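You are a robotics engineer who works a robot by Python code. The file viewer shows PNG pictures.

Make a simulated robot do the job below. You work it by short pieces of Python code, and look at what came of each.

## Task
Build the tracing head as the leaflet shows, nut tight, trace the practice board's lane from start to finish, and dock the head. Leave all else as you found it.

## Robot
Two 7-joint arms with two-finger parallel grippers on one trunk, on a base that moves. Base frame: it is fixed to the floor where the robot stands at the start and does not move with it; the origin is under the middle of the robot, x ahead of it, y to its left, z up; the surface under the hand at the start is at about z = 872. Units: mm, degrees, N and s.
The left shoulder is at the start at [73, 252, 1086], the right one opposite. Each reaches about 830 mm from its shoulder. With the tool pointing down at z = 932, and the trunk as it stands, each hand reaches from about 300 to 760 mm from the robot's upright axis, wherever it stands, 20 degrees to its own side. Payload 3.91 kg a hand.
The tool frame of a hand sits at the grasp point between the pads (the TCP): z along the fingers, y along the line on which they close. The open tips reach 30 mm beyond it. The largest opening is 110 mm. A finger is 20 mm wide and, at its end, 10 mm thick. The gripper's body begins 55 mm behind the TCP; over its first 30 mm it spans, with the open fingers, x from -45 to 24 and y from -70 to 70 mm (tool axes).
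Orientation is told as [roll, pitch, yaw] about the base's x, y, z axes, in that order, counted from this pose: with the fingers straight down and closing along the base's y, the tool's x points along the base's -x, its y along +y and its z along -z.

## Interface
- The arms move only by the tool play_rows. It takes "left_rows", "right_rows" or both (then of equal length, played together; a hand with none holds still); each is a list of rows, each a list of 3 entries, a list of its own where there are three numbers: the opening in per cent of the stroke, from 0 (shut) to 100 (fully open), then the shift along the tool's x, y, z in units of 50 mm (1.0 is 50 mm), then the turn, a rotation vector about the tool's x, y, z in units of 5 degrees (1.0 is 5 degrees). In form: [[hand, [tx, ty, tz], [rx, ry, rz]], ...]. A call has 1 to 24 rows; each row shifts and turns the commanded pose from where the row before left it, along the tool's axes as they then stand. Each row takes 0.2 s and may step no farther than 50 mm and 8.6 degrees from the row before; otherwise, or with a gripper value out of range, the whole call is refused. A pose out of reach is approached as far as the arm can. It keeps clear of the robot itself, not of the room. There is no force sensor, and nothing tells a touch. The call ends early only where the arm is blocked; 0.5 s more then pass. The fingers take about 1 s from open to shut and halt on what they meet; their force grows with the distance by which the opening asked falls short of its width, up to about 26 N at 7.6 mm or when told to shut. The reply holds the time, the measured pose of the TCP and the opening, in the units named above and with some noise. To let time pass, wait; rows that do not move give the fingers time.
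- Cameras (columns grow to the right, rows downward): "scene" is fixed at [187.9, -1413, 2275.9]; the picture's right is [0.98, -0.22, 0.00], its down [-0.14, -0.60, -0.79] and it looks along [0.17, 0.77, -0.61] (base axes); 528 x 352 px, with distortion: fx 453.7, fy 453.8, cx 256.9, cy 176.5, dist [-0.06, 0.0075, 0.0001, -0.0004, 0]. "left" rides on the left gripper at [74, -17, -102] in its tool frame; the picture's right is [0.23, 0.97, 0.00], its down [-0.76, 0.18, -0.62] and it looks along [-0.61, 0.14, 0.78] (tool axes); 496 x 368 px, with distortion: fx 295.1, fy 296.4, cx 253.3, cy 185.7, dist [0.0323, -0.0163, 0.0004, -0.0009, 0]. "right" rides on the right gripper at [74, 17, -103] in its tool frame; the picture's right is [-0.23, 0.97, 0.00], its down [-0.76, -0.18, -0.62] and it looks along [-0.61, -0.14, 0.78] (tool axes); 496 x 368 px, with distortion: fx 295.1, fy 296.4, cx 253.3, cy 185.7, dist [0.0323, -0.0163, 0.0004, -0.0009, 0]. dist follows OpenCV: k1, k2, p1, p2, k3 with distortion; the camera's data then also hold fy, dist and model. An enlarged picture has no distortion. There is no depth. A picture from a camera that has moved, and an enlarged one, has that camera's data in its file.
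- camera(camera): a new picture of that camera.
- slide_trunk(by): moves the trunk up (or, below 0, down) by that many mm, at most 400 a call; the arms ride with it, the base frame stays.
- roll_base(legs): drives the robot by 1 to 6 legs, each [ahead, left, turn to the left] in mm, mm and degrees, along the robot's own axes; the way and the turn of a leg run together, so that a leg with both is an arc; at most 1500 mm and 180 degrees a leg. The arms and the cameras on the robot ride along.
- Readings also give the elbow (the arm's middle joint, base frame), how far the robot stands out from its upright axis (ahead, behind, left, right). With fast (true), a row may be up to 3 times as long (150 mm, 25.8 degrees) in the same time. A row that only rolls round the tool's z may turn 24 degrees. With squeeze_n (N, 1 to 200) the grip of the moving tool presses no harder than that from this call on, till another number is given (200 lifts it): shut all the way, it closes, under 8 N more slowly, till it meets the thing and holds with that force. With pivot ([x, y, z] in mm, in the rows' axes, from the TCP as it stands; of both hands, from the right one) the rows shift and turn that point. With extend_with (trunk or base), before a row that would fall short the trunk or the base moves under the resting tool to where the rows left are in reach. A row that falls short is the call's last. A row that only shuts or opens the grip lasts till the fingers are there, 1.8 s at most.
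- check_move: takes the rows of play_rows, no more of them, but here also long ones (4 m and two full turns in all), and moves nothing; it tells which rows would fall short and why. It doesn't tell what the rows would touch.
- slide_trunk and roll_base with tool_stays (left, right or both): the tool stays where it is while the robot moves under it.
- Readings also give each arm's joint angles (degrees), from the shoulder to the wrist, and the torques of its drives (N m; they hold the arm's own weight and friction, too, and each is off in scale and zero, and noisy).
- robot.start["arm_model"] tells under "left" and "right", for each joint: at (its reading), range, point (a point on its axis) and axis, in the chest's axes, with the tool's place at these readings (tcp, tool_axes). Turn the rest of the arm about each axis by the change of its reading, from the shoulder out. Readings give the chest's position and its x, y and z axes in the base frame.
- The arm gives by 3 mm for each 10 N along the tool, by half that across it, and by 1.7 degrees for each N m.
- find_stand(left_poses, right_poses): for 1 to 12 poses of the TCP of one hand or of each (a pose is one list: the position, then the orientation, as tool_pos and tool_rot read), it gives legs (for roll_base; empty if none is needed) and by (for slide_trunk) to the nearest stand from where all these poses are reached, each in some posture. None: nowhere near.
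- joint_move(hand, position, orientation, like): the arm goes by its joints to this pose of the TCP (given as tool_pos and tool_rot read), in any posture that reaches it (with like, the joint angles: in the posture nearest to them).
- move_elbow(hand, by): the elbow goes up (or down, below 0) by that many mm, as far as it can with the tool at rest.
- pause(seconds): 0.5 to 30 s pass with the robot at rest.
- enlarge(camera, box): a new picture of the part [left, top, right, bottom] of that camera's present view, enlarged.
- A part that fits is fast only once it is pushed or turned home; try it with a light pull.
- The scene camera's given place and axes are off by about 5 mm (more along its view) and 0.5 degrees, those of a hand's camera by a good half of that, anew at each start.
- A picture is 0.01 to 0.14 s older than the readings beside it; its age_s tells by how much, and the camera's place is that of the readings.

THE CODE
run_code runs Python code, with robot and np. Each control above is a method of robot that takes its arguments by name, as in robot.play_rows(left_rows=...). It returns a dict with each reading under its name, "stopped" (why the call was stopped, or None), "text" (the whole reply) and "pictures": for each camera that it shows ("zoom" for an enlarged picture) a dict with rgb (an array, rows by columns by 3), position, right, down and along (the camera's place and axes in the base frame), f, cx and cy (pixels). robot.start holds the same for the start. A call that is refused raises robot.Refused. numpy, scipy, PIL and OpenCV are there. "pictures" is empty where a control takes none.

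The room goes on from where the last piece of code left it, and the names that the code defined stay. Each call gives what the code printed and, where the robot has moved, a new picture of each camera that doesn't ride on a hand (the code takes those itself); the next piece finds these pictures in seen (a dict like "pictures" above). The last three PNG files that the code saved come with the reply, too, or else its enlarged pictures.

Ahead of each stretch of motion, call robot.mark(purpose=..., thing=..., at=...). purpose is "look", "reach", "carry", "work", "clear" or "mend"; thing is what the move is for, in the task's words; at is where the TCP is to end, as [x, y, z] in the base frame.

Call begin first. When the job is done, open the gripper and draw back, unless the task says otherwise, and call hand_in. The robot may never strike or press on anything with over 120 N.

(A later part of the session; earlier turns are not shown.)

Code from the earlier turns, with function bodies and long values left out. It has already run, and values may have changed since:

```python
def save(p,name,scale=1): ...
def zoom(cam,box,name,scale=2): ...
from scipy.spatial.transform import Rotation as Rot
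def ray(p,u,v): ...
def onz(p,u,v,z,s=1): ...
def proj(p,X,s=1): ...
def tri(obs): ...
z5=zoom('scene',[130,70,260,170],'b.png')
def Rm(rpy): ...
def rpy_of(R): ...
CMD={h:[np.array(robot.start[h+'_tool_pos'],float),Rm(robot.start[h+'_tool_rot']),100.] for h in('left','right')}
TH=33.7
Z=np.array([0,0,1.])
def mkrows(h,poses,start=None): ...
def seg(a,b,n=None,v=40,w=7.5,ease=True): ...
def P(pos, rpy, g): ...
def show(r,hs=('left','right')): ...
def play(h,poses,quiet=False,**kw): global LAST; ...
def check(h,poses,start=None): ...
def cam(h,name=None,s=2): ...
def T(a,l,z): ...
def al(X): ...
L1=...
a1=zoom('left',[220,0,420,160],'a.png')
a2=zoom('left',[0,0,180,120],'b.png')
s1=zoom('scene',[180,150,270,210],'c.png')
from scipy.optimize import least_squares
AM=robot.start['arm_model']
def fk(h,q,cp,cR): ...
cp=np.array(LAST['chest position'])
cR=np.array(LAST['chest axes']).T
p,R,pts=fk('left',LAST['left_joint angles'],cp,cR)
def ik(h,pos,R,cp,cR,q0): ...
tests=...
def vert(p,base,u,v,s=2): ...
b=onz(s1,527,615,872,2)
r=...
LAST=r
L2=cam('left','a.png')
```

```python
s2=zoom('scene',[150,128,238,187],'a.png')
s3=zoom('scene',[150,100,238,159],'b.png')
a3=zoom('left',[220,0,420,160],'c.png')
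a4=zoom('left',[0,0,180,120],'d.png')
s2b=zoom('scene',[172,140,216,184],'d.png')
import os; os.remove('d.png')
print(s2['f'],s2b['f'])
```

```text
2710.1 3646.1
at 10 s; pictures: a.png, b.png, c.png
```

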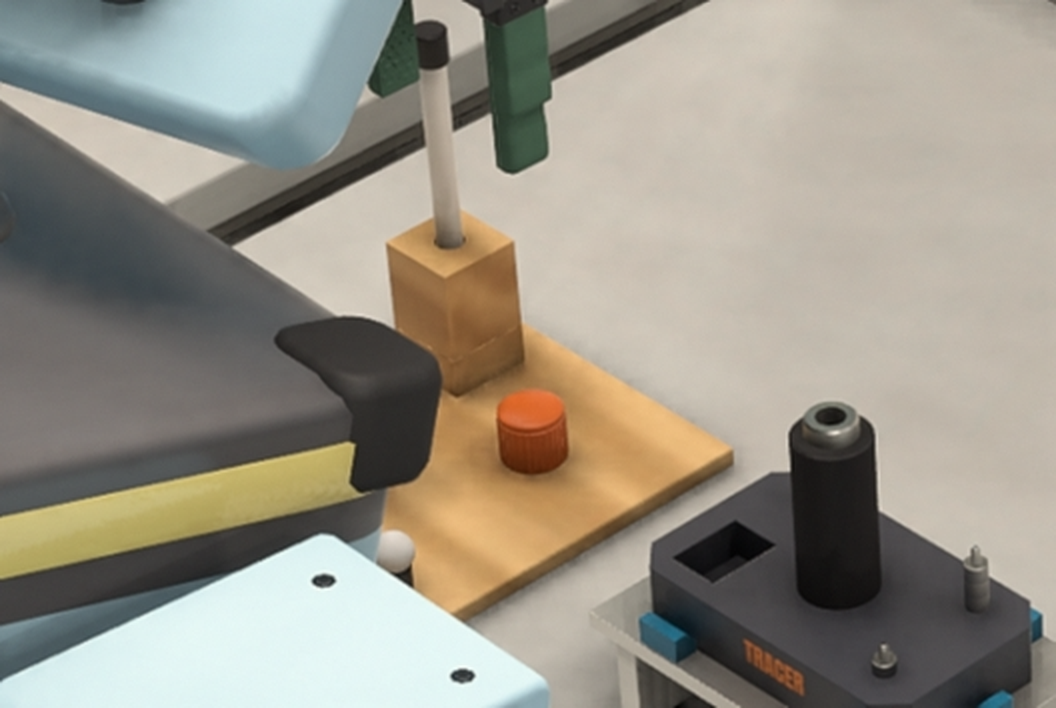

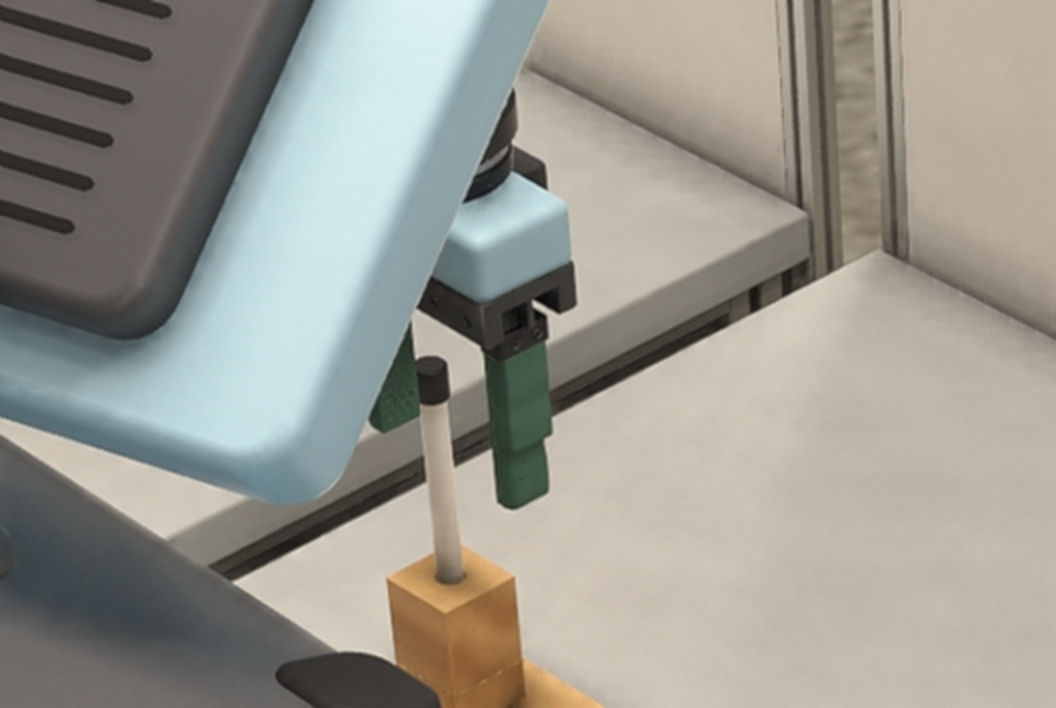

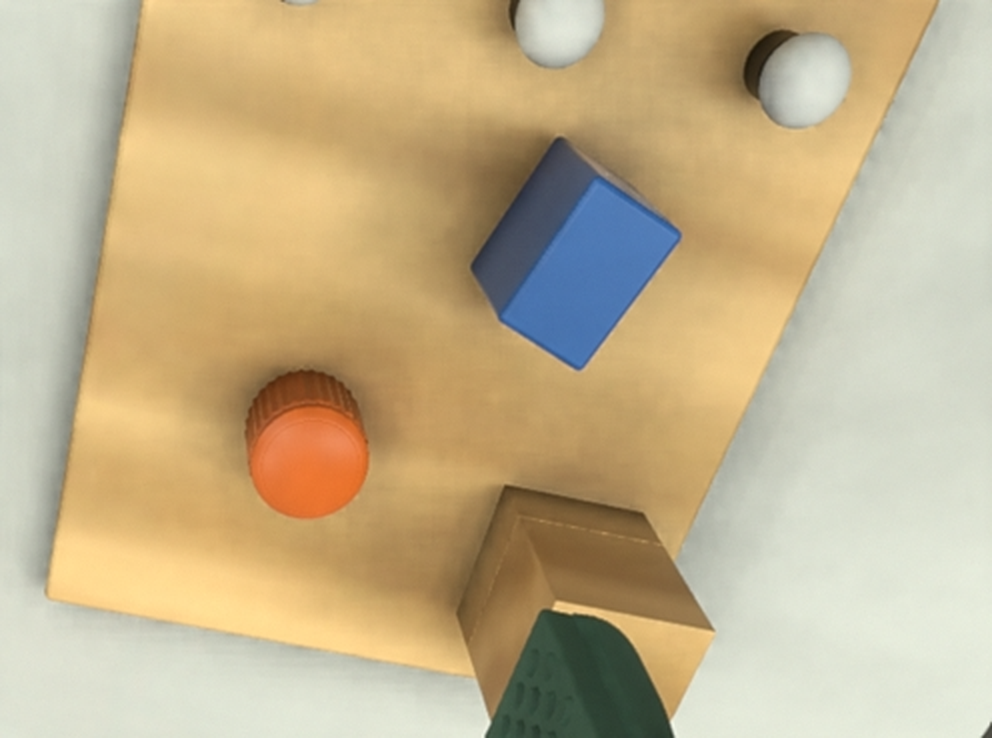

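```python
OBS=[]  # (name, pic, camname, u,v in saved picture at scale s)
def ob(p,c,s=2,**pts):
    for n,(u,v) in pts.items(): OBS.append((n,p,c,(u+.5)/s-.5,(v+.5)/s-.5))
ob(s1,'scene',pFL=(367,254),pFR=(405,276),pNL=(305,289),pNR=(343,312),cFL=(400,205),cNL=(285,272))
ob(a2,'left',pFL=(577,275),pFR=(400,233),cFL=(675,490),cNL=(647,42))
ob(s2,'scene',rackFR=(733,451),stNRt=(445,278),stNRb=(456,394),stFRb=(524,361),stNLt=(387,244),nut=(531,408))
ob(a3,'left',rackFR=(46,597),stNRt=(554,602),stNRb=(505,486),stFRb=(457,614),stNLt=(714,631),nut=(309,463))
ob(a1,'left',rackFR=(59,595),stNRt=(570,599),stNRb=(519,483),stFRb=(470,611),stNLt=(730,629),nut=(324,461))
for n in('rackFR','stNRt','stNRb','stFRb','stNLt','nut'):
    X,e=tri([(p,u,v,1) for m,p,c,u,v in OBS if m==n]); print(n,al(X),e)
for zt in(915,920,925):
    c=[onz(a3,u,v,zt,2) for u,v in((598,177),(681,235),(580,370),(499,318))]
    print(zt,al(np.array(c)).tolist(),[round(np.linalg.norm(c[i]-c[i-1]),1) for i in range(4)])
for u,v,u2,v2 in((560,137,598,177),(471,267,499,318)):
    b=onz(a3,u,v,880,2); print(al(b),al(vert(a3,b,u2,v2)))
print(al(onz(a3,46,597,880,2)),al(onz(a3,140,0,880,2)))
```

```text
rackFR [579.9 206.  862.9] [8.09, 4.59, 3.66]
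stNRt [515.  317.2 936.3] [9.83, 5.35, 4.65]
stNRb [512.9 315.8 876.9] [9.64, 5.16, 4.67]
stFRb [555.3 320.1 868.9] [9.48, 5.18, 4.47]
stNLt [511.9 353.7 939.9] [10.37, 5.63, 4.96]
nut [511.8 261.  895.9] [9.8, 5.37, 4.61]
915 [[427.6016019604434, 298.1289613383528, 915.0], [433.8746136746112, 319.3958353282436, 915.0], [464.70270181673266, 310.33240272018185, 915.0], [458.34855875715255, 288.91584069897425, 915.0]] [np.float64(32.1), np.float64(22.2), np.float64(32.1), np.float64(22.3)]
920 [[426.8551798848112, 296.53868290138024, 920.0], [433.0248811293782, 317.45531193096326, 920.0], [463.3452603100022, 308.5411453408207, 920.0], [457.0957638752504, 287.47729349782816, 920.0]] [np.float64(31.6), np.float64(21.8), np.float64(31.6), np.float64(22.0)]
925 [[426.108757809179, 294.94840446440764, 925.0], [432.175148584145, 315.51478853368286, 925.0], [461.9878188032716, 306.7498879614597, 925.0], [455.8429689933483, 286.03874629668195, 925.0]] [np.float64(31.0), np.float64(21.4), np.float64(31.1), np.float64(21.6)]
[427.2 297.7 880. ] [427.4 297.6 916.6]
[457.7 288.3 880. ] [457.8 288.2 917.3]
[565.5 206.2 880. ] [423.4 201.7 880. ]
at 10 s; pictures: none, as the robot has not moved
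```

```python
def sync(h,r=None):
    r=r or LAST; CMD[h][0]=np.array(r[h+'_tool_pos'],float); CMD[h][1]=Rm(r[h+'_tool_rot'])
sync('left'); sync('right')
b=onz(a2,400,233,944,2); print(al(b),al(vert(a2,b,455,205)))
tgt=T(445,303,1000)
ps=seg(CMD['left'],P(tgt,[0,0,TH-16.5],50))
r=check('left',ps)
if 'every row' in r['text']:
    robot.mark(purpose='reach',thing='blue block',at=list(tgt))
    play('left',ps)
    L3=cam('left','a.png')
    a5=zoom('left',[150,0,350,150],'b.png')
    s4=zoom('scene',[150,128,238,187],'c.png')
```

```text
[478.2  65.4 944. ] [478.2  65.4 925. ]
every row is in reach
t 11.4 stopped None
left [200.3, 499.3, 1000.5] [0.1, 0.1, 17.1] open 50.1 | cmd [ 202.1  499.  1000. ] [ 0.   0.  17.2] 
   q [87.5, 57.5, -70.1, 110.5, 81.4, -96.8, 33.9] tau [13.77, 2.09, 7.98, 1.5, -0.05, -0.04, 0.04] elbow [-99.8, 558.8, 1158.4]
at 11 s; pictures: scene, a.png, b.png, c.png
```

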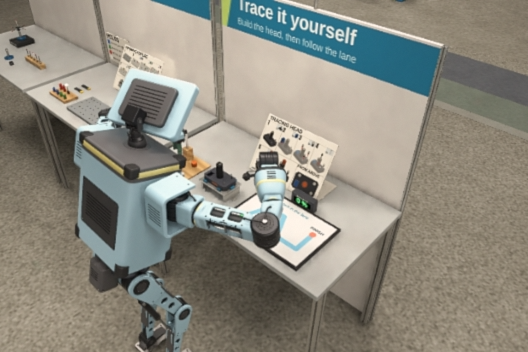

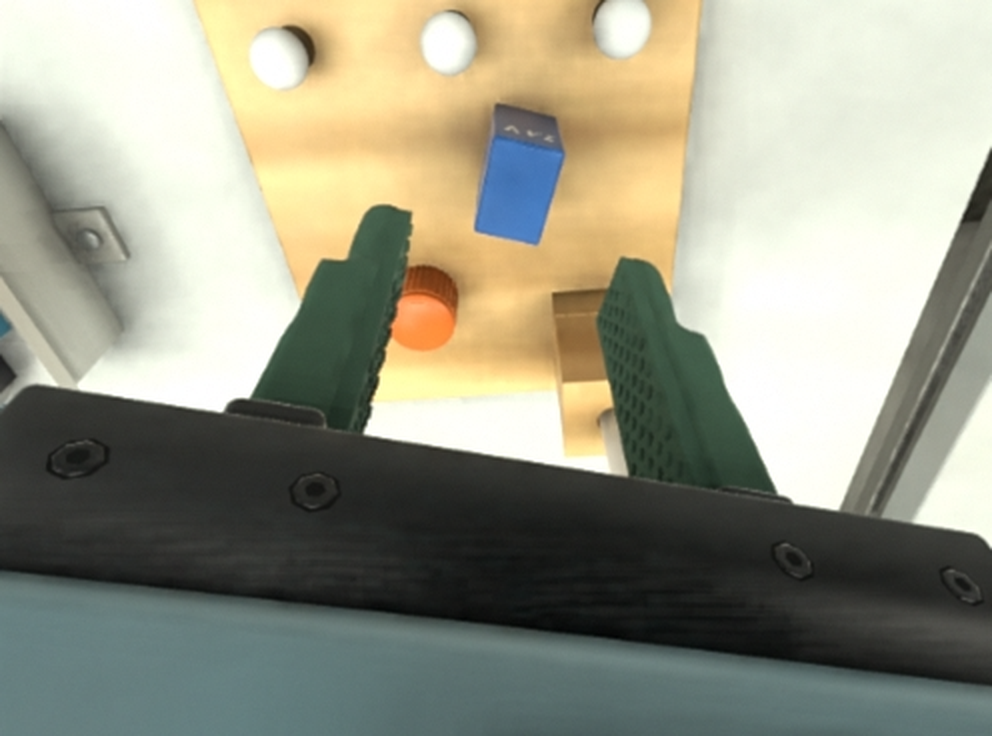

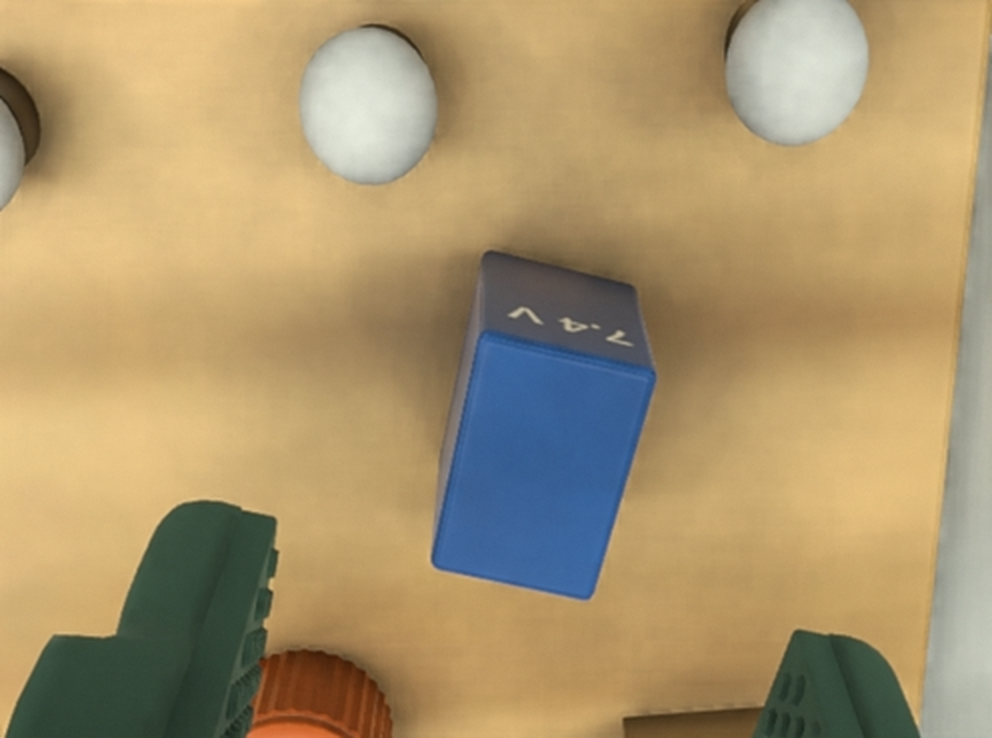

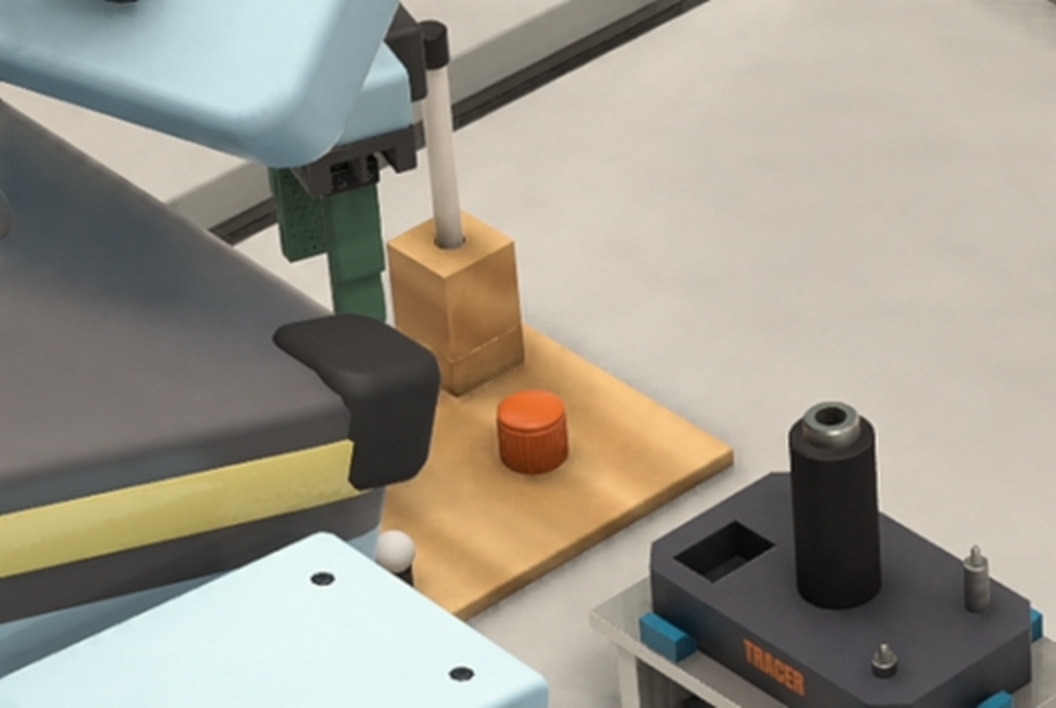

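```python
a6=zoom('left',[170,80,340,190],'a.png')
a7=zoom('left',[115,0,255,100],'b.png')
a8=zoom('left',[210,0,350,100],'c.png')
for p in (L3,a5,a6,a7,a8): print(np.round(p['position'],2).tolist(),p['along'].tolist(),p['right'].tolist(),p['f'])
```

```text
[137.0, 462.2, 1101.8] [0.5353, 0.3171, -0.7828] [-0.506, 0.8626, 0.0034] 295.1
[137.0, 462.2, 1101.8] [0.5353, 0.3171, -0.7828] [-0.506, 0.8626, 0.0034] 734.9
[137.0, 462.2, 1101.8] [0.5353, 0.3171, -0.7828] [-0.506, 0.8626, 0.0034] 863.2
[137.0, 462.2, 1101.8] [0.5353, 0.3171, -0.7828] [-0.506, 0.8626, 0.0034] 1054.6
[137.0, 462.2, 1101.8] [0.5353, 0.3171, -0.7828] [-0.506, 0.8626, 0.0034] 1049.8
at 11 s; pictures: a.png, b.png, c.png
```

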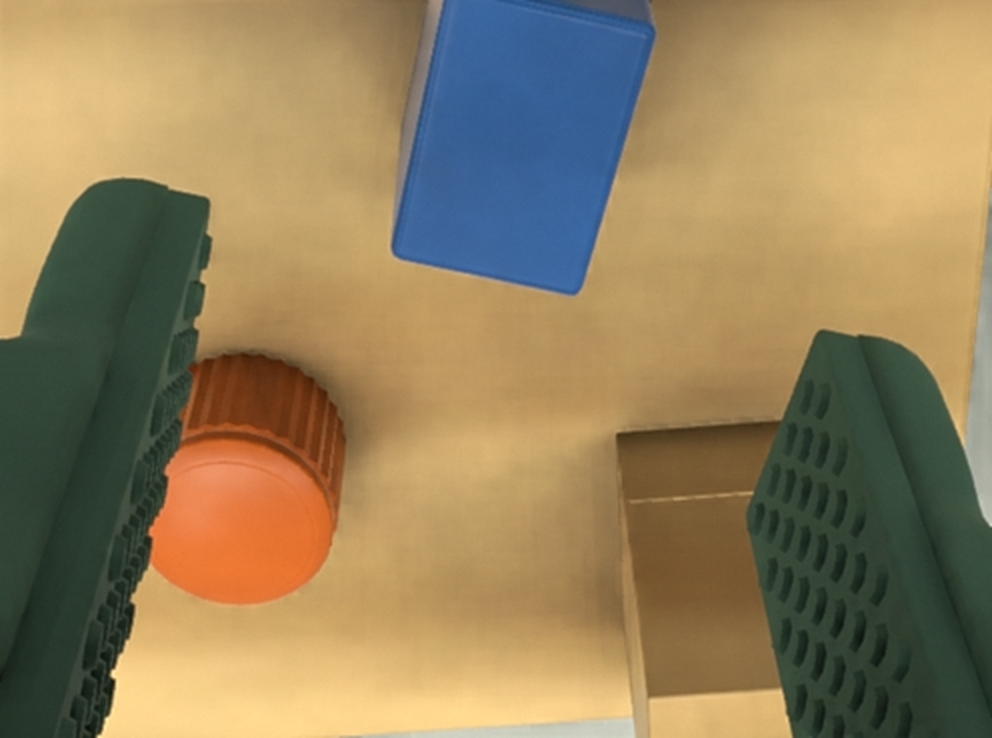

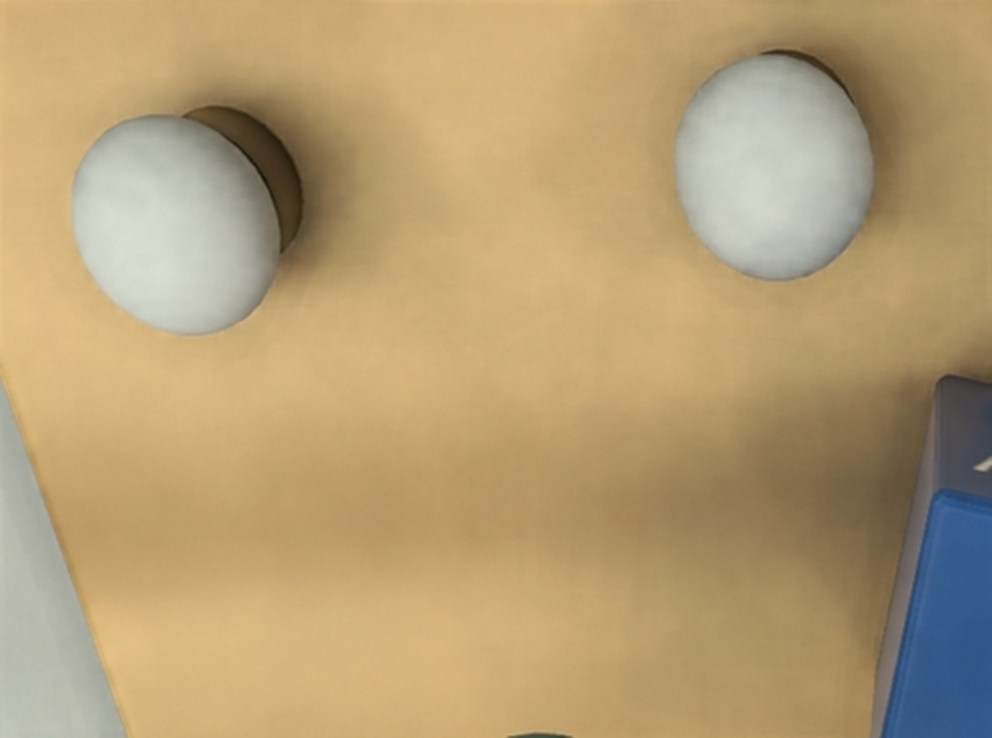

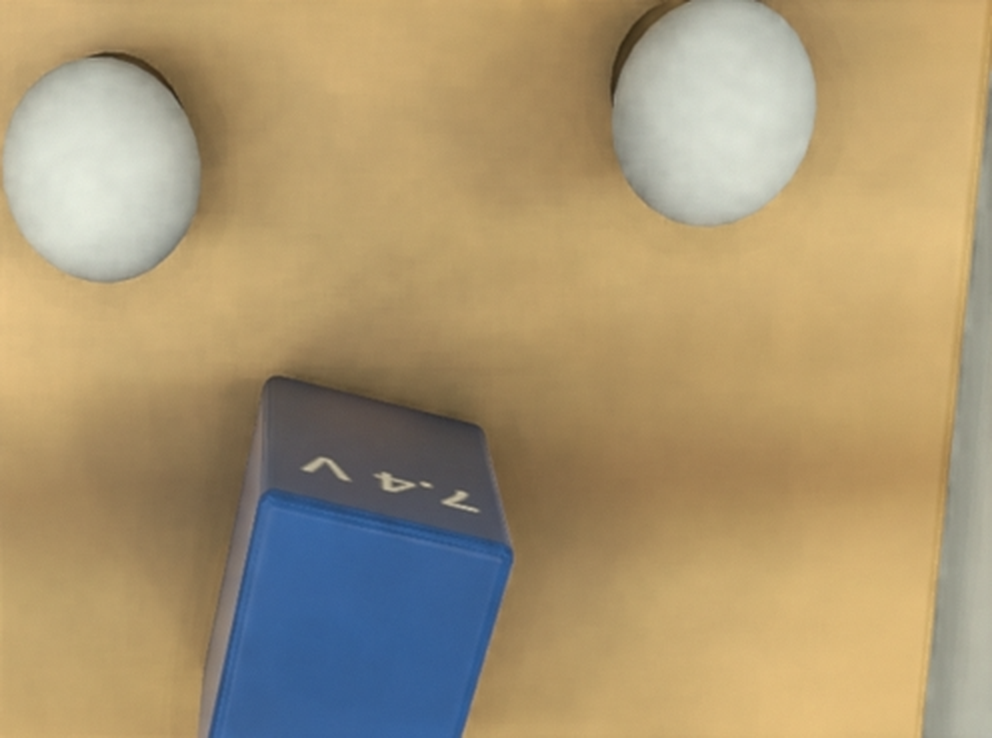

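```python
def camR(p):
    M=np.stack([p['right'],p['down'],p['along']],1); U,_,V=np.linalg.svd(M); return U@V
MOUNT={}
for h in('left','right'):
    r=robot.camera(camera=h); p=r['pictures'][h]
    rr=r if h+'_tool_pos' in r else LAST
    Rt=Rm(rr[h+'_tool_rot']); MOUNT[h]=(Rt.T@(p['position']-np.array(rr[h+'_tool_pos'])),Rt.T@camR(p)); print(h,np.round(MOUNT[h][0],2).tolist(),np.round(MOUNT[h][1],4).tolist(),h+'_tool_pos' in r)
def sphere(p,u,v,rad,s=2):
    # silhouette fit of a grey ball -> centre pixel (in picture at scale s), angular radius
    from scipy.ndimage import map_coordinates,gaussian_filter
    im=p['rgb'].astype(float); g=gaussian_filter(im[...,2],0.8)
    u0,v0,r0=(u+.5)/s-.5,(v+.5)/s-.5,rad/s; pts=[]
    for a in np.radians(np.arange(0,360,5)):
        t=np.arange(r0*.7,r0*1.3,.1); x=u0+t*np.cos(a); y=v0+t*np.sin(a)
        if x.min()<1 or y.min()<1 or x.max()>g.shape[1]-2 or y.max()>g.shape[0]-2: continue
        d=np.gradient(map_coordinates(g,[y,x],order=3)); i=np.argmin(d); pts.append((x[i],y[i]))
    D=np.array([ray(p,*q)[1] for q in pts])
    def f(z): 
        c=ray(p,z[0],z[1])[1]; return (np.arccos(np.clip(D@c,-1,1))-z[2])*p['f']
    sol=least_squares(f,[u0,v0,r0/p['f']*.8],loss='cauchy',f_scale=.3)
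    return ((sol.x[0]+.5)*s-.5,(sol.x[1]+.5)*s-.5),sol.x[2],float(np.median(abs(sol.fun)))
ANG=[]
for n,p,u,v,rd in(('m1',a7,176,224,107),('m2',a7,774,167,106),('m3',a8,714,108,108),('m2',a3,559,18,48),('m3',a3,805,80,47),('m2',a1,576,15,48),('m3',a1,821,76,47)):
    c,an,e=sphere(p,u,v,rd); print(n,np.round(c,1),an,e); ob(p,'left',**{n:c}); ANG.append((n,p,an))
ob(s2,'scene',m1=(395,551))
ob(a3,'left',bNR=(597,175),bNL=(683,234),bFL=(580,372),bFR=(498,319),bNRb=(560,136))
ob(a5,'left',bNR=(481,328),bNL=(658,370),bFL=(592,602),bFR=(430,566),bNRb=(484,250))
ob(a6,'left',stNRb=(616,433),stNRt=(649,698))
ob(a2,'left',screw=(903,198)); ob(L3,'left',screw=(89,240))
FING=[]  # (pic, cam, sign, opening, u,v)
def fob(p,c,op,neg,pos,s=2):
    for sg,q in((-1,neg),(1,pos)):
        if q: FING.append((p,c,sg,op,(q[0]+.5)/s-.5,(q[1]+.5)/s-.5))
fob(a6,'left',50.1,(210,198),(818,330)); fob(a3,'left',70.4,None,(541,610)); fob(L1,'left',70.4,(368,202),(660,266))
def norm_xy(p,u,v):
    o,d=ray(p,u,v); c=camR(p).T@d; return c[:2]/c[2]
COR={c:np.zeros(6) for c in('scene','left','right')}; PT={}
def fix(p,c):
    q=dict(p); R=camR(p); x=COR[c]; R2=R@Rot.from_rotvec(x[3:],degrees=True).as_matrix()
    q['position']=np.array(p['position'])+R@x[:3]; q['right'],q['down'],q['along']=R2.T; return q
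def BA(extra=None,verbose=True):
    global FP
    names=sorted({o[0] for o in OBS}); names=[n for n in names if sum(o[0]==n for o in OBS)>1]
    obs=[o for o in OBS if o[0] in names]
    key=lambda p:tuple(np.round(p['position'],1))
    views=sorted({key(o[1]) for o in obs if o[2]!='scene'})
    X0=[PT[n] if n in PT else tri([(fix(p,c),u,v,1) for m,p,c,u,v in obs if m==n])[0] for n in names]
    cs=['scene','left','right']
    pre=[(names.index(n),cs.index(c),views.index(key(p)) if c!='scene' else -1,np.array(p['position'],float),camR(p),norm_xy(p,u,v),max(0.7/p['f'],0.0006 if c!='scene' else 0)) for n,p,c,u,v in obs]
    fpre=[(cs.index(c),sg,op,norm_xy(p,u,v),max(1/p['f'],.001)) for p,c,sg,op,u,v in FING]
    nv=len(views)
    def f(z):
        C=z[:18].reshape(3,6); fp=z[18:21]; V=z[21:21+6*nv].reshape(nv,6); X=z[21+6*nv:].reshape(-1,3)
        RC=Rot.from_rotvec(C[:,3:],degrees=True).as_matrix(); RV=Rot.from_rotvec(V[:,3:],degrees=True).as_matrix()
        r=[]
        for i,c,vi,o,R,xy,sg in pre:
            y=R.T@(X[i]-o)
            if vi>=0: y=RV[vi].T@(y-V[vi,:3])
            y=RC[c].T@(y-C[c,:3]); r+=list((y[:2]/y[2]-xy)/sg)
        for c,s_,op,xy,sg in fpre:
            o,R=MOUNT[cs[c]]; y=RC[c].T@(R.T@(np.array([fp[0],s_*(op/2+fp[1]),fp[2]])-o)-C[c,:3]); r+=list((y[:2]/y[2]-xy)/sg)
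        r+=list((C/np.array([[5,5,10,.5,.5,.5],[2.5,2.5,2.5,.3,.3,.3],[2.5,2.5,2.5,.3,.3,.3]])).ravel())
        r+=list((fp-[9,0.3,30])/[1.5,.7,.7])+list((V/[.25,.25,.25,.06,.06,.06]).ravel())
        if extra: r+=list(extra({n:X[i] for i,n in enumerate(names)}))
        return np.array(r)
    z0=np.r_[np.concatenate([COR[c] for c in cs]),[9,.3,30],np.zeros(6*nv),np.ravel(X0)]
    s=least_squares(f,z0,loss='soft_l1',x_scale='jac')
    for i,c in enumerate(cs): COR[c]=s.x[6*i:6*i+6]
    FP=s.x[18:21]
    sd=np.sqrt(np.diag(np.linalg.pinv(s.jac.T@s.jac)))
    for i,n in enumerate(names): PT[n]=s.x[21+6*nv+3*i:][:3]
    for i,c in enumerate(cs): print(c,np.round(COR[c],2).tolist(),np.round(sd[6*i:6*i+6],2).tolist())
    print('finger',FP,'res',np.round(s.fun[2*len(pre):2*len(pre)+2*len(fpre)],1))
    if verbose:
        for i,n in enumerate(names): print(n,al(PT[n]),sd[21+6*nv+3*i:][:3],[round(float(np.hypot(*s.fun[2*k:2*k+2])),1) for k,o in enumerate(obs) if o[0]==n])
BA()
for n,p,an in ANG: print(n,2*np.sin(an)*np.linalg.norm(PT[n]-fix(p,'left')['position']))
```

```text
left [71.59, -16.67, -101.2] [[0.23, -0.7613, -0.6063], [0.9732, 0.1791, 0.1443], [-0.0013, -0.6232, 0.782]] False
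right [73.33, 18.05, -101.22] [[-0.2296, -0.7609, -0.6069], [0.9733, -0.1805, -0.1419], [-0.0016, -0.6232, 0.782]] False
m1 [176.9 226.8] 0.03870546920557448 0.29861101974323395
m2 [773.7 168.6] 0.040628967432300434 0.2462630728210325
m3 [712.8 111.9] 0.04060796683566075 0.1872011049662848
m2 [559.7  15.3] 0.02611059901553208 0.10330486215213344
m3 [803.9  80.5] 0.02444057057676132 0.15678690953809077
m2 [575.9  11.6] 0.026004605519030666 0.0971974492970239
m3 [820.6  75.7] 0.02433557865898158 0.19619100876172615
scene [-0.14, -0.75, -27.76, -0.08, -0.13, -0.84] [4.65, 4.81, 18.08, 0.14, 0.13, 0.33]
left [-1.33, 0.99, 1.25, -0.06, 0.04, 0.1] [0.6, 1.33, 1.99, 0.22, 0.21, 0.16]
right [0.0, 0.0, -0.0, 0.0, 0.0, -0.0] [2.5, 2.5, 2.5, 0.3, 0.3, 0.3]
finger [ 9.4  0.6 30. ] res [-0.   0.1 -0.3  0.   0.6  0.   0.1 -0.1 -0.4 -0.2]
bFL [470.  313.9 906.6] [1.4 0.8 2.3] [0.7, 0.4]
bFR [462.8 291.1 907.3] [1.4 0.7 2.2] [0.5, 0.3]
bNL [437.5 323.4 906. ] [1.4 0.8 2.4] [0.0, 0.0]
bNR [430.8 300.6 906.2] [1.4 0.7 2.3] [0.8, 0.4]
bNRb [430.6 300.7 869.9] [1.4 0.8 2.6] [0.7, 0.4]
cFL [511.5 103.2 941.6] [1.6 1.1 2.4] [0.4, 0.2]
cNL [445.  101.8 942.2] [1.5 1.1 2.4] [1.7, 0.3]
m1 [409.7 231.6 885.3] [1.4 0.9 2.3] [0.1, 0.6]
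m2 [407.9 287.3 886.2] [1.4 0.7 2.3] [1.0, 1.7, 1.4]
m3 [406.7 342.8 885.6] [1.4 0.8 2.8] [0.0, 0.3, 0.3]
nut [510.3 263.  892. ] [1.4 1.  2.7] [1.0, 0.6, 0.3]
pFL [480.5  89.  940. ] [1.6 1.1 2.4] [0.7, 0.2]
pFR [479.6  64.  942.4] [1.6 1.3 2.4] [0.6, 0.2]
rackFR [576.6 206.5 863.6] [1.7 1.1 2.8] [0.1, 0.1, 0.1]
screw [477.5 121.9 863.9] [1.5 1.1 2.5] [0.1, 0.2]
stFRb [554.  322.3 865.4] [1.5 1.5 2.9] [0.5, 0.2, 0.1]
stNLt [513.8 361.5 929.5] [1.4 1.9 3. ] [0.2, 0.9, 0.8]
stNRb [513.2 320.4 868.3] [1.4 0.9 2.4] [0.7, 0.5, 0.7, 1.1]
stNRt [514.3 320.5 931.4] [1.3 0.8 2.1] [0.7, 0.3, 0.4, 0.1]
m1 17.955695762666306
m2 17.80063752452319
m3 17.98479764727422
m2 17.96174854828525
m3 17.71484335935131
m2 17.972051177076693
m3 17.73531123992947
at 11 s; pictures: none, as the robot has not moved
```

```python
for i in range(3):
    r=robot.pause(seconds=0.5); LAST=r
    for h in('left','right'):
        p=cam(h); Rt=Rm(r[h+'_tool_rot']); print(h,r[h+'_tool_pos'],r[h+'_tool_rot'],p['position'],np.round(Rt.T@(p['position']-np.array(r[h+'_tool_pos'])),2).tolist(),np.round(Rt.T@p['along'],4).tolist())
print(robot.camera(camera='left')['text'])
print(r['text'])
```

```text
left [200.5, 498.8, 1000.8] [0.1, 0.1, 17.3] [ 138.4  460.9 1102.9] [70.74, -17.54, -102.01] [-0.6066, 0.1456, 0.7816]
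right [524.2, -85.9, 1095.0] [-0.2, -0.2, 0.7] [ 450.3  -68.4 1195.8] [73.33, 18.05, -101.12] [-0.607, -0.1419, 0.782]
left [202.1, 499.4, 1000.6] [0.1, 0.1, 17.3] [ 138.4  460.8 1103. ] [72.48, -17.73, -102.3] [-0.6066, 0.1457, 0.7815]
right [524.1, -85.9, 1094.9] [-0.2, -0.2, 0.7] [ 450.3  -68.4 1195.8] [73.23, 18.05, -101.22] [-0.607, -0.1419, 0.782]
left [202.1, 499.4, 1000.6] [0.1, 0.1, 17.3] [ 138.5  460.8 1103. ] [72.38, -17.76, -102.3] [-0.6066, 0.1457, 0.7815]
right [524.1, -85.9, 1094.9] [-0.2, -0.2, 0.7] [ 450.3  -68.4 1195.8] [73.23, 18.05, -101.22] [-0.607, -0.1418, 0.782]
taken
time: 12.9
left_tool_pos: [202.1, 499.4, 1000.6]
left_tool_rot: [0.1, 0.1, 17.3]
left_opening: 50.1
left_joint angles: [87.5, 57.4, -70.1, 110.6, 81.4, -96.9, 34.1]
left_joint torques: [13.4, 2.34, 7.97, 1.34, 0.0, -0.04, 0.01]
left_elbow: [-99.8, 558.8, 1158.4]
right_tool_pos: [524.1, -85.9, 1094.9]
right_tool_rot: [-0.2, -0.2, 0.7]
right_opening: 110.0
right_joint angles: [102.3, 73.4, -72.3, 119.8, -84.7, 102.2, -99.7]
right_joint torques: [10.11, -1.29, 6.29, 1.86, 0.25, -0.2, -0.36]
right_elbow: [445.7, -378.0, 1218.4]
trunk travel left (down, up): [-471.0, 43.0]
robot x, y, heading: [-1.0, 1.8, 34.3]
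stands out: [499.0, 280.0, 592.0, 634.0]
chest position: [14.5, 9.5, 1223.2]
chest axes: [[0.7922, 0.5367, -0.2904], [-0.5609, 0.8279, 0.0], [0.2404, 0.1629, 0.9569]]
at 13 s; pictures: scene
```

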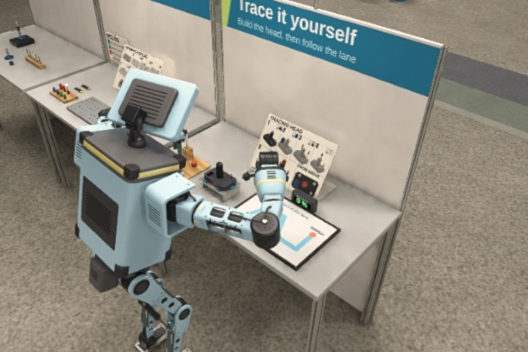

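```python
a7b=zoom('left',[115,0,255,100],'b.png'); a8b=zoom('left',[210,0,350,100],'b.png'); os.remove('b.png')
for n,p,u,v,rd in(('m1',a7b,176,224,107),('m2',a7b,774,167,106),('m3',a8b,714,108,108)):
    c,an,e=sphere(p,u,v,rd); print(n,np.round(c,1),an,e)
print(a7['along'].tolist(),a7b['along'].tolist(),a7['right'].tolist(),a7b['right'].tolist())
print(proj(fix(a7,'left'),[PT['m1'],PT['m2']],2),proj(fix(a7b,'left'),[PT['m1'],PT['m2']],2))
print(L1['position'],a1['position'],L2['position'],a3['position'])
Rt=Rm([0.2,-0.1,33.9]); print(Rt.T@(L1['position']-np.array([259.4,432.1,1118.4])))
Rt=Rm([0.1,0,34.0]); print(Rt.T@(L2['position']-np.array([256.3,433.8,1117.0])))
```

```text
m1 [184.5 225. ] 0.03871851888048155 0.2182913898626967
m2 [780.9 168.2] 0.040515504001698975 0.25989748316441663
m3 [718.9 112.3] 0.040443384870738404 0.2530950426198071
[0.5353, 0.3171, -0.7828] [0.5341, 0.3204, -0.7823] [-0.506, 0.8626, 0.0034] [-0.5066, 0.8622, 0.0071]
[[176.4 228.1]
 [773.1 168.5]] [[189.5 216.2]
 [785.9 156.5]]
[ 209.5  378.4 1219.6] [ 209.5  378.4 1219.6] [ 206.2  379.8 1218.6] [ 206.2  379.8 1218.6]
[  71.2  -16.4 -101.4]
[  71.7  -16.6 -101.6]
at 13 s; pictures: 053_zoom.png, 054_zoom.png
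```

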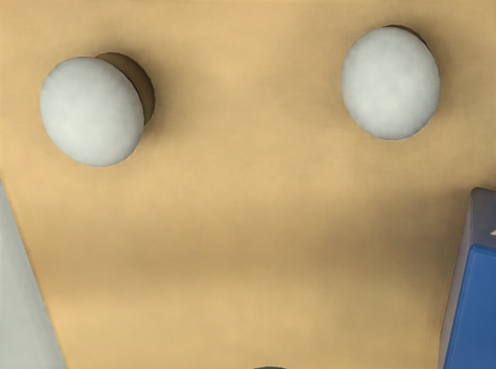

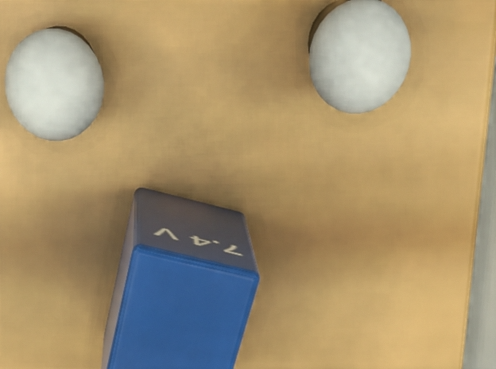

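```python
import inspect
MOUNT['left']=(np.array([73.,-17,-102]),Rm([0,0,0]).T@camR(dict(right=np.array([-.2262,.9740,0]),down=np.array([.7612,.1763,.6241]),along=np.array([.6077,.1417,-.7814]))))
MOUNT['right']=(np.array([73.7,17.6,-102]),MOUNT['right'][1])
FING2=[('left',a6,1,50.1,747,517)]
def BA(extra=None,verbose=True,only=None):
    global FP,VIEW
    names=sorted({o[0] for o in OBS}); names=[n for n in names if sum(o[0]==n for o in OBS)>1]
    obs=[o for o in OBS if o[0] in names]
    key=lambda p:tuple(np.round(p['position'],1))
    views=sorted({key(o[1]) for o in obs if o[2]!='scene'})
    X0=[PT[n] if n in PT else tri([(fix(p,c),u,v,1) for m,p,c,u,v in obs if m==n])[0] for n in names]
    cs=['scene','left','right']
    I=np.array([names.index(o[0]) for o in obs]); CI=np.array([cs.index(o[2]) for o in obs]); VI=np.array([views.index(key(o[1])) if o[2]!='scene' else len(views) for o in obs])
    O=np.array([o[1]['position'] for o in obs],float); RR=np.array([camR(o[1]) for o in obs]); XY=np.array([norm_xy(o[1],o[3],o[4]) for o in obs]); SG=np.array([max(0.7/o[1]['f'],0.0006 if o[2]!='scene' else 0) for o in obs])
    fpre=[(cs.index(c),1,sg,op,norm_xy(p,u,v),max(1/p['f'],.001)) for p,c,sg,op,u,v in FING]+[(cs.index(c),-1,sg,op,norm_xy(p,(u+.5)/2-.5,(v+.5)/2-.5),.002) for c,p,sg,op,u,v in FING2]
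    ang=[(names.index(n),np.array(p['position']),camR(p),views.index(key(p)),an,p['f']) for n,p,an in ANG if n in names]
    nv=len(views); n0=22+6*nv
    def f(z):
        C=z[:18].reshape(3,6); fp=z[18:21]; V=np.vstack([z[22:n0].reshape(nv,6),np.zeros(6)]); X=z[n0:].reshape(-1,3)
        RC=Rot.from_rotvec(C[:,3:],degrees=True).as_matrix(); RV=Rot.from_rotvec(V[:,3:],degrees=True).as_matrix()
        y=np.einsum('nji,nj->ni',RR,X[I]-O); y=np.einsum('nji,nj->ni',RV[VI],y-V[VI,:3]); y=np.einsum('nji,nj->ni',RC[CI],y-C[CI,:3])
        r=list(((y[:,:2]/y[:,2:]-XY)/SG[:,None]).ravel())
        for c,sx,s_,op,xy,sg in fpre:
            o,R=MOUNT[cs[c]]; y=RC[c].T@(R.T@(np.array([sx*fp[0],s_*(op/2+fp[1]),fp[2]])-o)-C[c,:3]); r+=list((y[:2]/y[2]-xy)/sg)
        for i,o,R,vi,an,ff in ang: r.append((z[21]/2/np.linalg.norm(R.T@(X[i]-o)-V[vi,:3]-C[1,:3])-np.sin(an))/.0002)
        r+=list((C/np.array([[5,5,15,.5,.5,.5],[2,2,2,.3,.3,.3],[2,2,2,.3,.3,.3]])).ravel())
        r+=list((fp-[9,0.3,30])/[1.5,.7,.5])+[(z[21]-18)/.3]+list((V[:-1]/[.8,.8,.8,.12,.12,.12]).ravel())
        if extra: r+=list(extra({n:X[i] for i,n in enumerate(names)}))
        return np.array(r)
    z0=np.r_[np.concatenate([COR[c] for c in cs]),[9,.3,30,18],np.zeros(6*nv),np.ravel(X0)]
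    s=least_squares(f,z0,loss='soft_l1',f_scale=1.5,x_scale='jac')
    for i,c in enumerate(cs): COR[c]=s.x[6*i:6*i+6]
    FP=s.x[18:21]; VIEW={k:s.x[22+6*i:28+6*i] for i,k in enumerate(views)}
    sd=np.sqrt(np.diag(np.linalg.pinv(s.jac.T@s.jac)))
    for i,n in enumerate(names): PT[n]=s.x[n0+3*i:][:3]
    for i,c in enumerate(cs): print(c,np.round(COR[c],2).tolist(),np.round(sd[6*i:6*i+6],2).tolist())
    print('finger',FP,'ball',round(s.x[21],2),'res',np.round(s.fun[2*len(obs):2*len(obs)+2*len(fpre)],1))
    if verbose:
        for k,v in VIEW.items(): print('  view',[float(x) for x in k],np.round(v,2).tolist())
        for i,n in enumerate(names):
            if only is None or n.startswith(only): print(n,al(PT[n]),sd[n0+3*i:][:3],[round(float(np.hypot(*s.fun[2*k:2*k+2])),1) for k,o in enumerate(obs) if o[0]==n])
VIEW={}
def fix(p,c):
    q=dict(p); R=camR(p); x=COR[c]; v=VIEW.get(tuple(np.round(p['position'],1)),np.zeros(6)) if c!='scene' else np.zeros(6)
    o=np.array(p['position'])+R@v[:3]; R=R@Rot.from_rotvec(v[3:],degrees=True).as_matrix()
    q['position']=o+R@x[:3]; q['right'],q['down'],q['along']=(R@Rot.from_rotvec(x[3:],degrees=True).as_matrix()).T; return q
def truemount(h):
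    o,R=MOUNT[h]; x=COR[h]; return o+R@x[:3],R@Rot.from_rotvec(x[3:],degrees=True).as_matrix()
def toolpose(q,h):
    o,R=truemount(h); Rt=camR(q)@R.T; return q['position']-Rt@o,Rt
def toolcam(p,h):
    q=dict(p); o,R=truemount(h); q['position']=o; q['right'],q['down'],q['along']=R.T; return q
BA()
tp,tR=toolpose(fix(a5,'left'),'left'); print('tool by camera',al(tp),rpy_of(tR),'cmd',al(CMD['left'][0]))
def ony(p,u,v,y,s=2):
    o,d=ray(p,(u+.5)/s-.5,(v+.5)/s-.5); return o+d*(y-o[1])/d[1]
q=fix(z5,'scene'); print(ony(q,778,450,358-62),ony(q,812,450,358-62),ony(q,848,300,358-20),ony(q,848,300,358))
q=fix(s2,'scene'); c=onz(q,451,242,PT['stNRt'][2],2); print('pen',al(c),al(vert(q,c,431,30)),al(vert(q,c,433,62)))
```

```text
scene [-0.32, -1.14, -23.3, -0.06, -0.15, -0.8] [4.66, 4.78, 15.97, 0.14, 0.13, 0.31]
left [-1.02, 1.25, 1.3, -0.14, 0.1, 0.02] [0.63, 0.73, 1.72, 0.24, 0.23, 0.16]
right [0.0, 0.0, 0.0, -0.0, -0.0, 0.0] [2.0, 2.0, 2.0, 0.3, 0.3, 0.3]
finger [ 9.7  0.8 30. ] ball 17.84 res [-0.1  0.5  0.  -0.1  0.5 -0.2  0.2  0.2 -0.4 -0.3 -0.6 -0.2]
  view [137.0, 462.2, 1101.8] [-0.09, 0.24, -0.48, -0.06, -0.02, 0.02]
  view [206.2, 379.8, 1218.6] [0.19, 0.43, 0.07, -0.03, 0.05, 0.03]
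  view [209.5, 378.4, 1219.6] [-0.12, -0.76, 0.48, 0.07, -0.02, -0.01]
bFL [470.2 314.2 908. ] [1.1 1.2 2.5] [0.7, 0.4]
bFR [463.  291.4 908.6] [1.1 1.1 2.4] [0.6, 0.3]
bNL [437.8 323.7 907.3] [1.1 1.1 2.5] [0.0, 0.0]
bNR [431.2 300.9 907.5] [1.1 1.  2.4] [0.8, 0.5]
bNRb [431.  301.  871.4] [1.1 1.1 2.8] [0.7, 0.5]
cFL [511.8 104.4 942.5] [1.5 1.1 2.3] [0.4, 0.1]
cNL [445.6 102.9 943.1] [1.3 1.2 2.2] [1.5, 0.4]
m1 [410.1 232.2 887. ] [1.1 1.1 2.4] [0.0, 0.3]
m2 [408.4 287.6 887.2] [1.1 1.  2.4] [1.1, 1.6, 1.1]
m3 [407.1 343.  886.8] [1.1 1.1 2.6] [0.1, 0.2, 0.1]
nut [510.4 263.6 893.4] [1.2 1.3 2.6] [1.0, 0.4, 0.3]
pFL [480.9  90.2 940.9] [1.5 1.2 2.2] [0.7, 0.3]
pFR [480.1  65.4 943.2] [1.5 1.3 2.2] [0.6, 0.2]
rackFR [576.8 207.5 864.9] [1.7 1.4 2.7] [0.2, 0.3, 0.2]
screw [477.8 123.2 866. ] [1.6 1.3 3. ] [0.0, 0.0]
stFRb [553.9 322.7 867. ] [1.4 1.9 3. ] [0.5, 0.3, 0.1]
stNLt [513.4 361.2 931.4] [1.1 2.2 3.1] [0.3, 0.7, 0.5]
stNRb [513.2 320.7 870. ] [1.2 1.4 2.7] [0.7, 0.6, 0.6, 0.9]
stNRt [514.2 320.8 932.9] [1.1 1.3 2.2] [0.5, 0.2, 0.2, 0.2]
tool by camera [ 445.   304.4 1000.2] [ 0.2  0.1 17.3] cmd [ 445.  303. 1000.]
[ 442.1  296.  1178.9] [ 464.3  296.  1176.1] [ 496.9  338.  1259.6] [ 500.5  358.  1247.9]
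pen [533.2 340.6 932.9] [ 533.8  340.2 1042.8] [ 533.4  340.5 1026.7]
at 13 s; pictures: none, as the robot has not moved
```

```python
tgt=T(450.5,306.3,927)
ps=seg(CMD['left'],P(tgt,[0,0,TH-16.6],38),v=25)
robot.mark(purpose='reach',thing='blue block',at=list(tgt))
play('left',ps)
L4=cam('left','a.png')
a9=zoom('left',[170,80,340,210],'b.png')
a10=zoom('left',[60,0,260,150],'c.png')
```

```text
t 14.1 stopped None
left [205.8, 503.8, 926.7] [0.1, 0.3, 17.2] open 38.1 | cmd [204.8 504.8 927. ] [ 0.   0.  17.1] 
   q [81.9, 56.1, -74.8, 106.5, 75.2, -88.6, 31.9] tau [13.26, 3.23, 7.93, 1.56, -0.04, 0.03, -0.03] elbow [-97.0, 554.5, 1136.0]
at 14 s; pictures: scene, a.png, b.png, c.png
```

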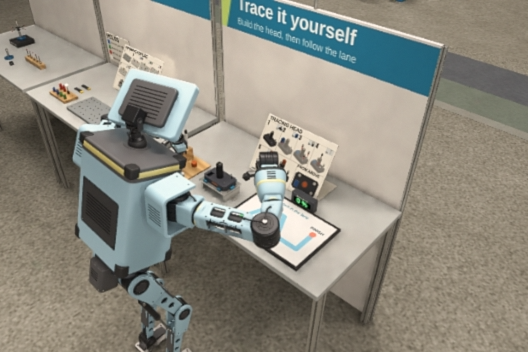

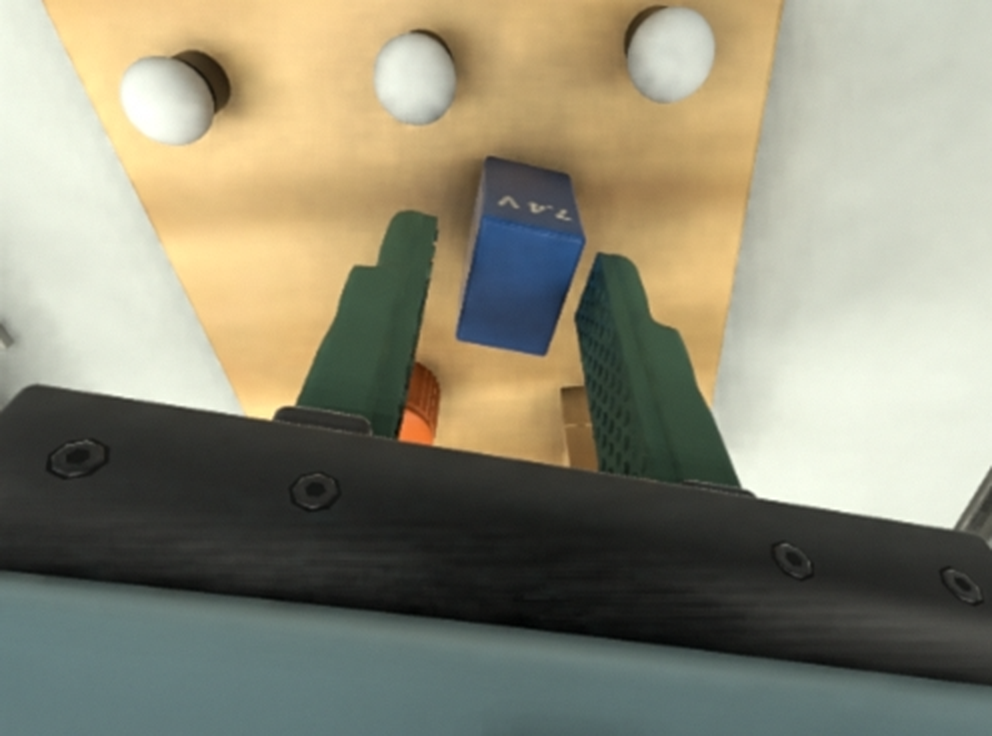

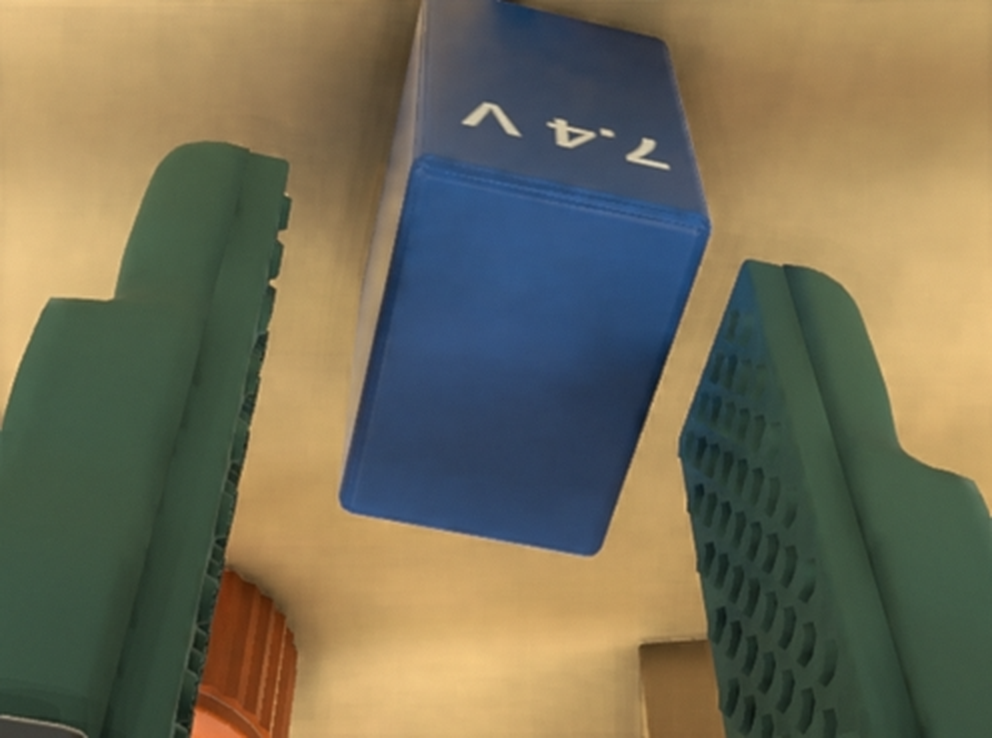

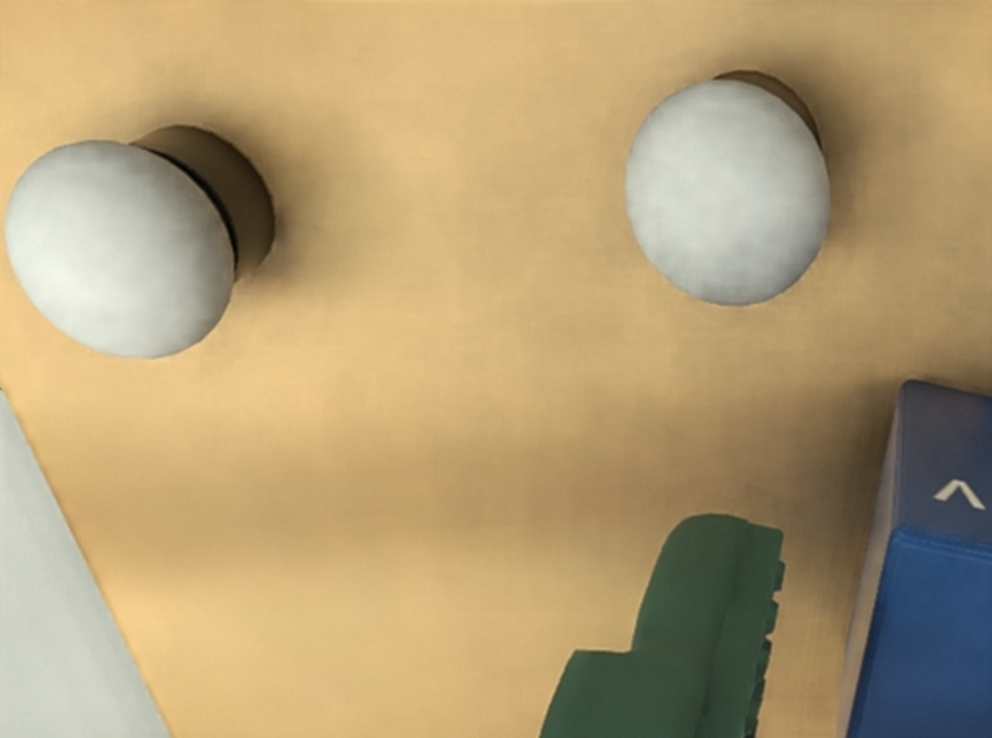

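```python
a11=zoom('left',[220,0,400,135],'a.png')
c=proj(fix(a11,'left'),[PT['m3']],2)[0]
for n,p,u,v,rd in(('m1',a10,120,250,112),('m2',a10,728,192,107),('m3',a11,c[0],c[1],125)):
    c,an,e=sphere(p,u,v,rd); print(n,np.round(c,1),an,e); ob(p,'left',**{n:c}); ANG.append((n,p,an))
ob(a9,'left',bNR=(418,149),bNL=(715,214),bFL=(599,559),bFR=(336,510),stNRb=(639,646))
ob(a10,'left',bNRb=(902,378))
fob(a9,'left',38.1,(289,160),(746,259)); FING2.append(('left',a9,1,38.1,679,445))
BA(only=('b','m'))
tp,tR=toolpose(fix(a9,'left'),'left'); print('tool by camera',al(tp),rpy_of(tR),'cmd',al(CMD['left'][0]))
for n in('bNR','bNL','bFL','bFR','bNRb'): print(n,tR.T@(PT[n]-tp))
```

```text
m1 [124.8 252.7] 0.05455624991464825 0.3743481413763504
m2 [728.3 194.8] 0.0609884122386577 0.3373157806047265
m3 [633.9 152.1] 0.06038919589180609 0.21383854421118487
scene [-0.08, -1.9, -22.45, -0.08, -0.17, -0.81] [4.63, 4.86, 14.16, 0.13, 0.12, 0.3]
left [-1.05, 1.49, 0.97, -0.07, 0.1, -0.0] [0.54, 0.65, 1.46, 0.21, 0.2, 0.14]
right [-0.0, -0.0, 0.0, 0.0, -0.0, -0.0] [2.0, 2.0, 2.0, 0.3, 0.3, 0.3]
finger [ 9.8  0.9 30. ] ball 17.86 res [ 0.1  0.1  0.3 -0.2  0.7 -0.3  0.4  0.1 -0.3 -0.3 -0.3  0.5 -0.3  0.2
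 -0.5 -0.1 -0.3 -0.2]
  view [137.0, 462.2, 1101.8] [-0.29, -0.12, -0.47, -0.03, -0.04, 0.01]
  view [141.0, 465.5, 1028.6] [0.44, 0.59, 0.11, -0.05, 0.04, 0.0]
  view [206.2, 379.8, 1218.6] [0.09, 0.28, -0.02, 0.0, 0.05, 0.02]
  view [209.5, 378.4, 1219.6] [-0.18, -0.96, 0.41, 0.09, -0.03, -0.0]
bFL [469.4 313.8 908.3] [0.9 0.9 1.8] [0.9, 0.3, 0.2]
bFR [462.3 291.  908.9] [0.9 0.8 1.8] [0.7, 0.5, 0.3]
bNL [437.2 323.5 907. ] [0.8 0.8 1.9] [0.1, 0.6, 0.3]
bNR [430.6 300.7 906.8] [0.9 0.8 1.8] [1.1, 0.9, 0.5]
bNRb [430.2 300.6 871.2] [0.9 0.8 2.1] [1.1, 0.3, 0.7]
m1 [409.4 232.  887.3] [0.9 0.8 1.8] [0.3, 0.5, 0.3]
m2 [407.8 287.3 887.4] [0.9 0.8 1.8] [0.7, 2.0, 1.4, 0.6]
m3 [406.3 342.5 887.6] [0.9 0.8 1.9] [0.5, 0.7, 0.5, 0.3]
tool by camera [450.6 305.5 926.6] [ 0.1  0.3 17.3] cmd [450.5 306.3 927. ]
bNR [ 17.7 -10.3  19.8]
bNL [17.7 13.4 19.7]
bFL [-15.9  13.3  18.2]
bFR [-15.5 -10.6  17.6]
bNRb [ 17.8 -10.6  55.4]
at 14 s; pictures: a.png
```

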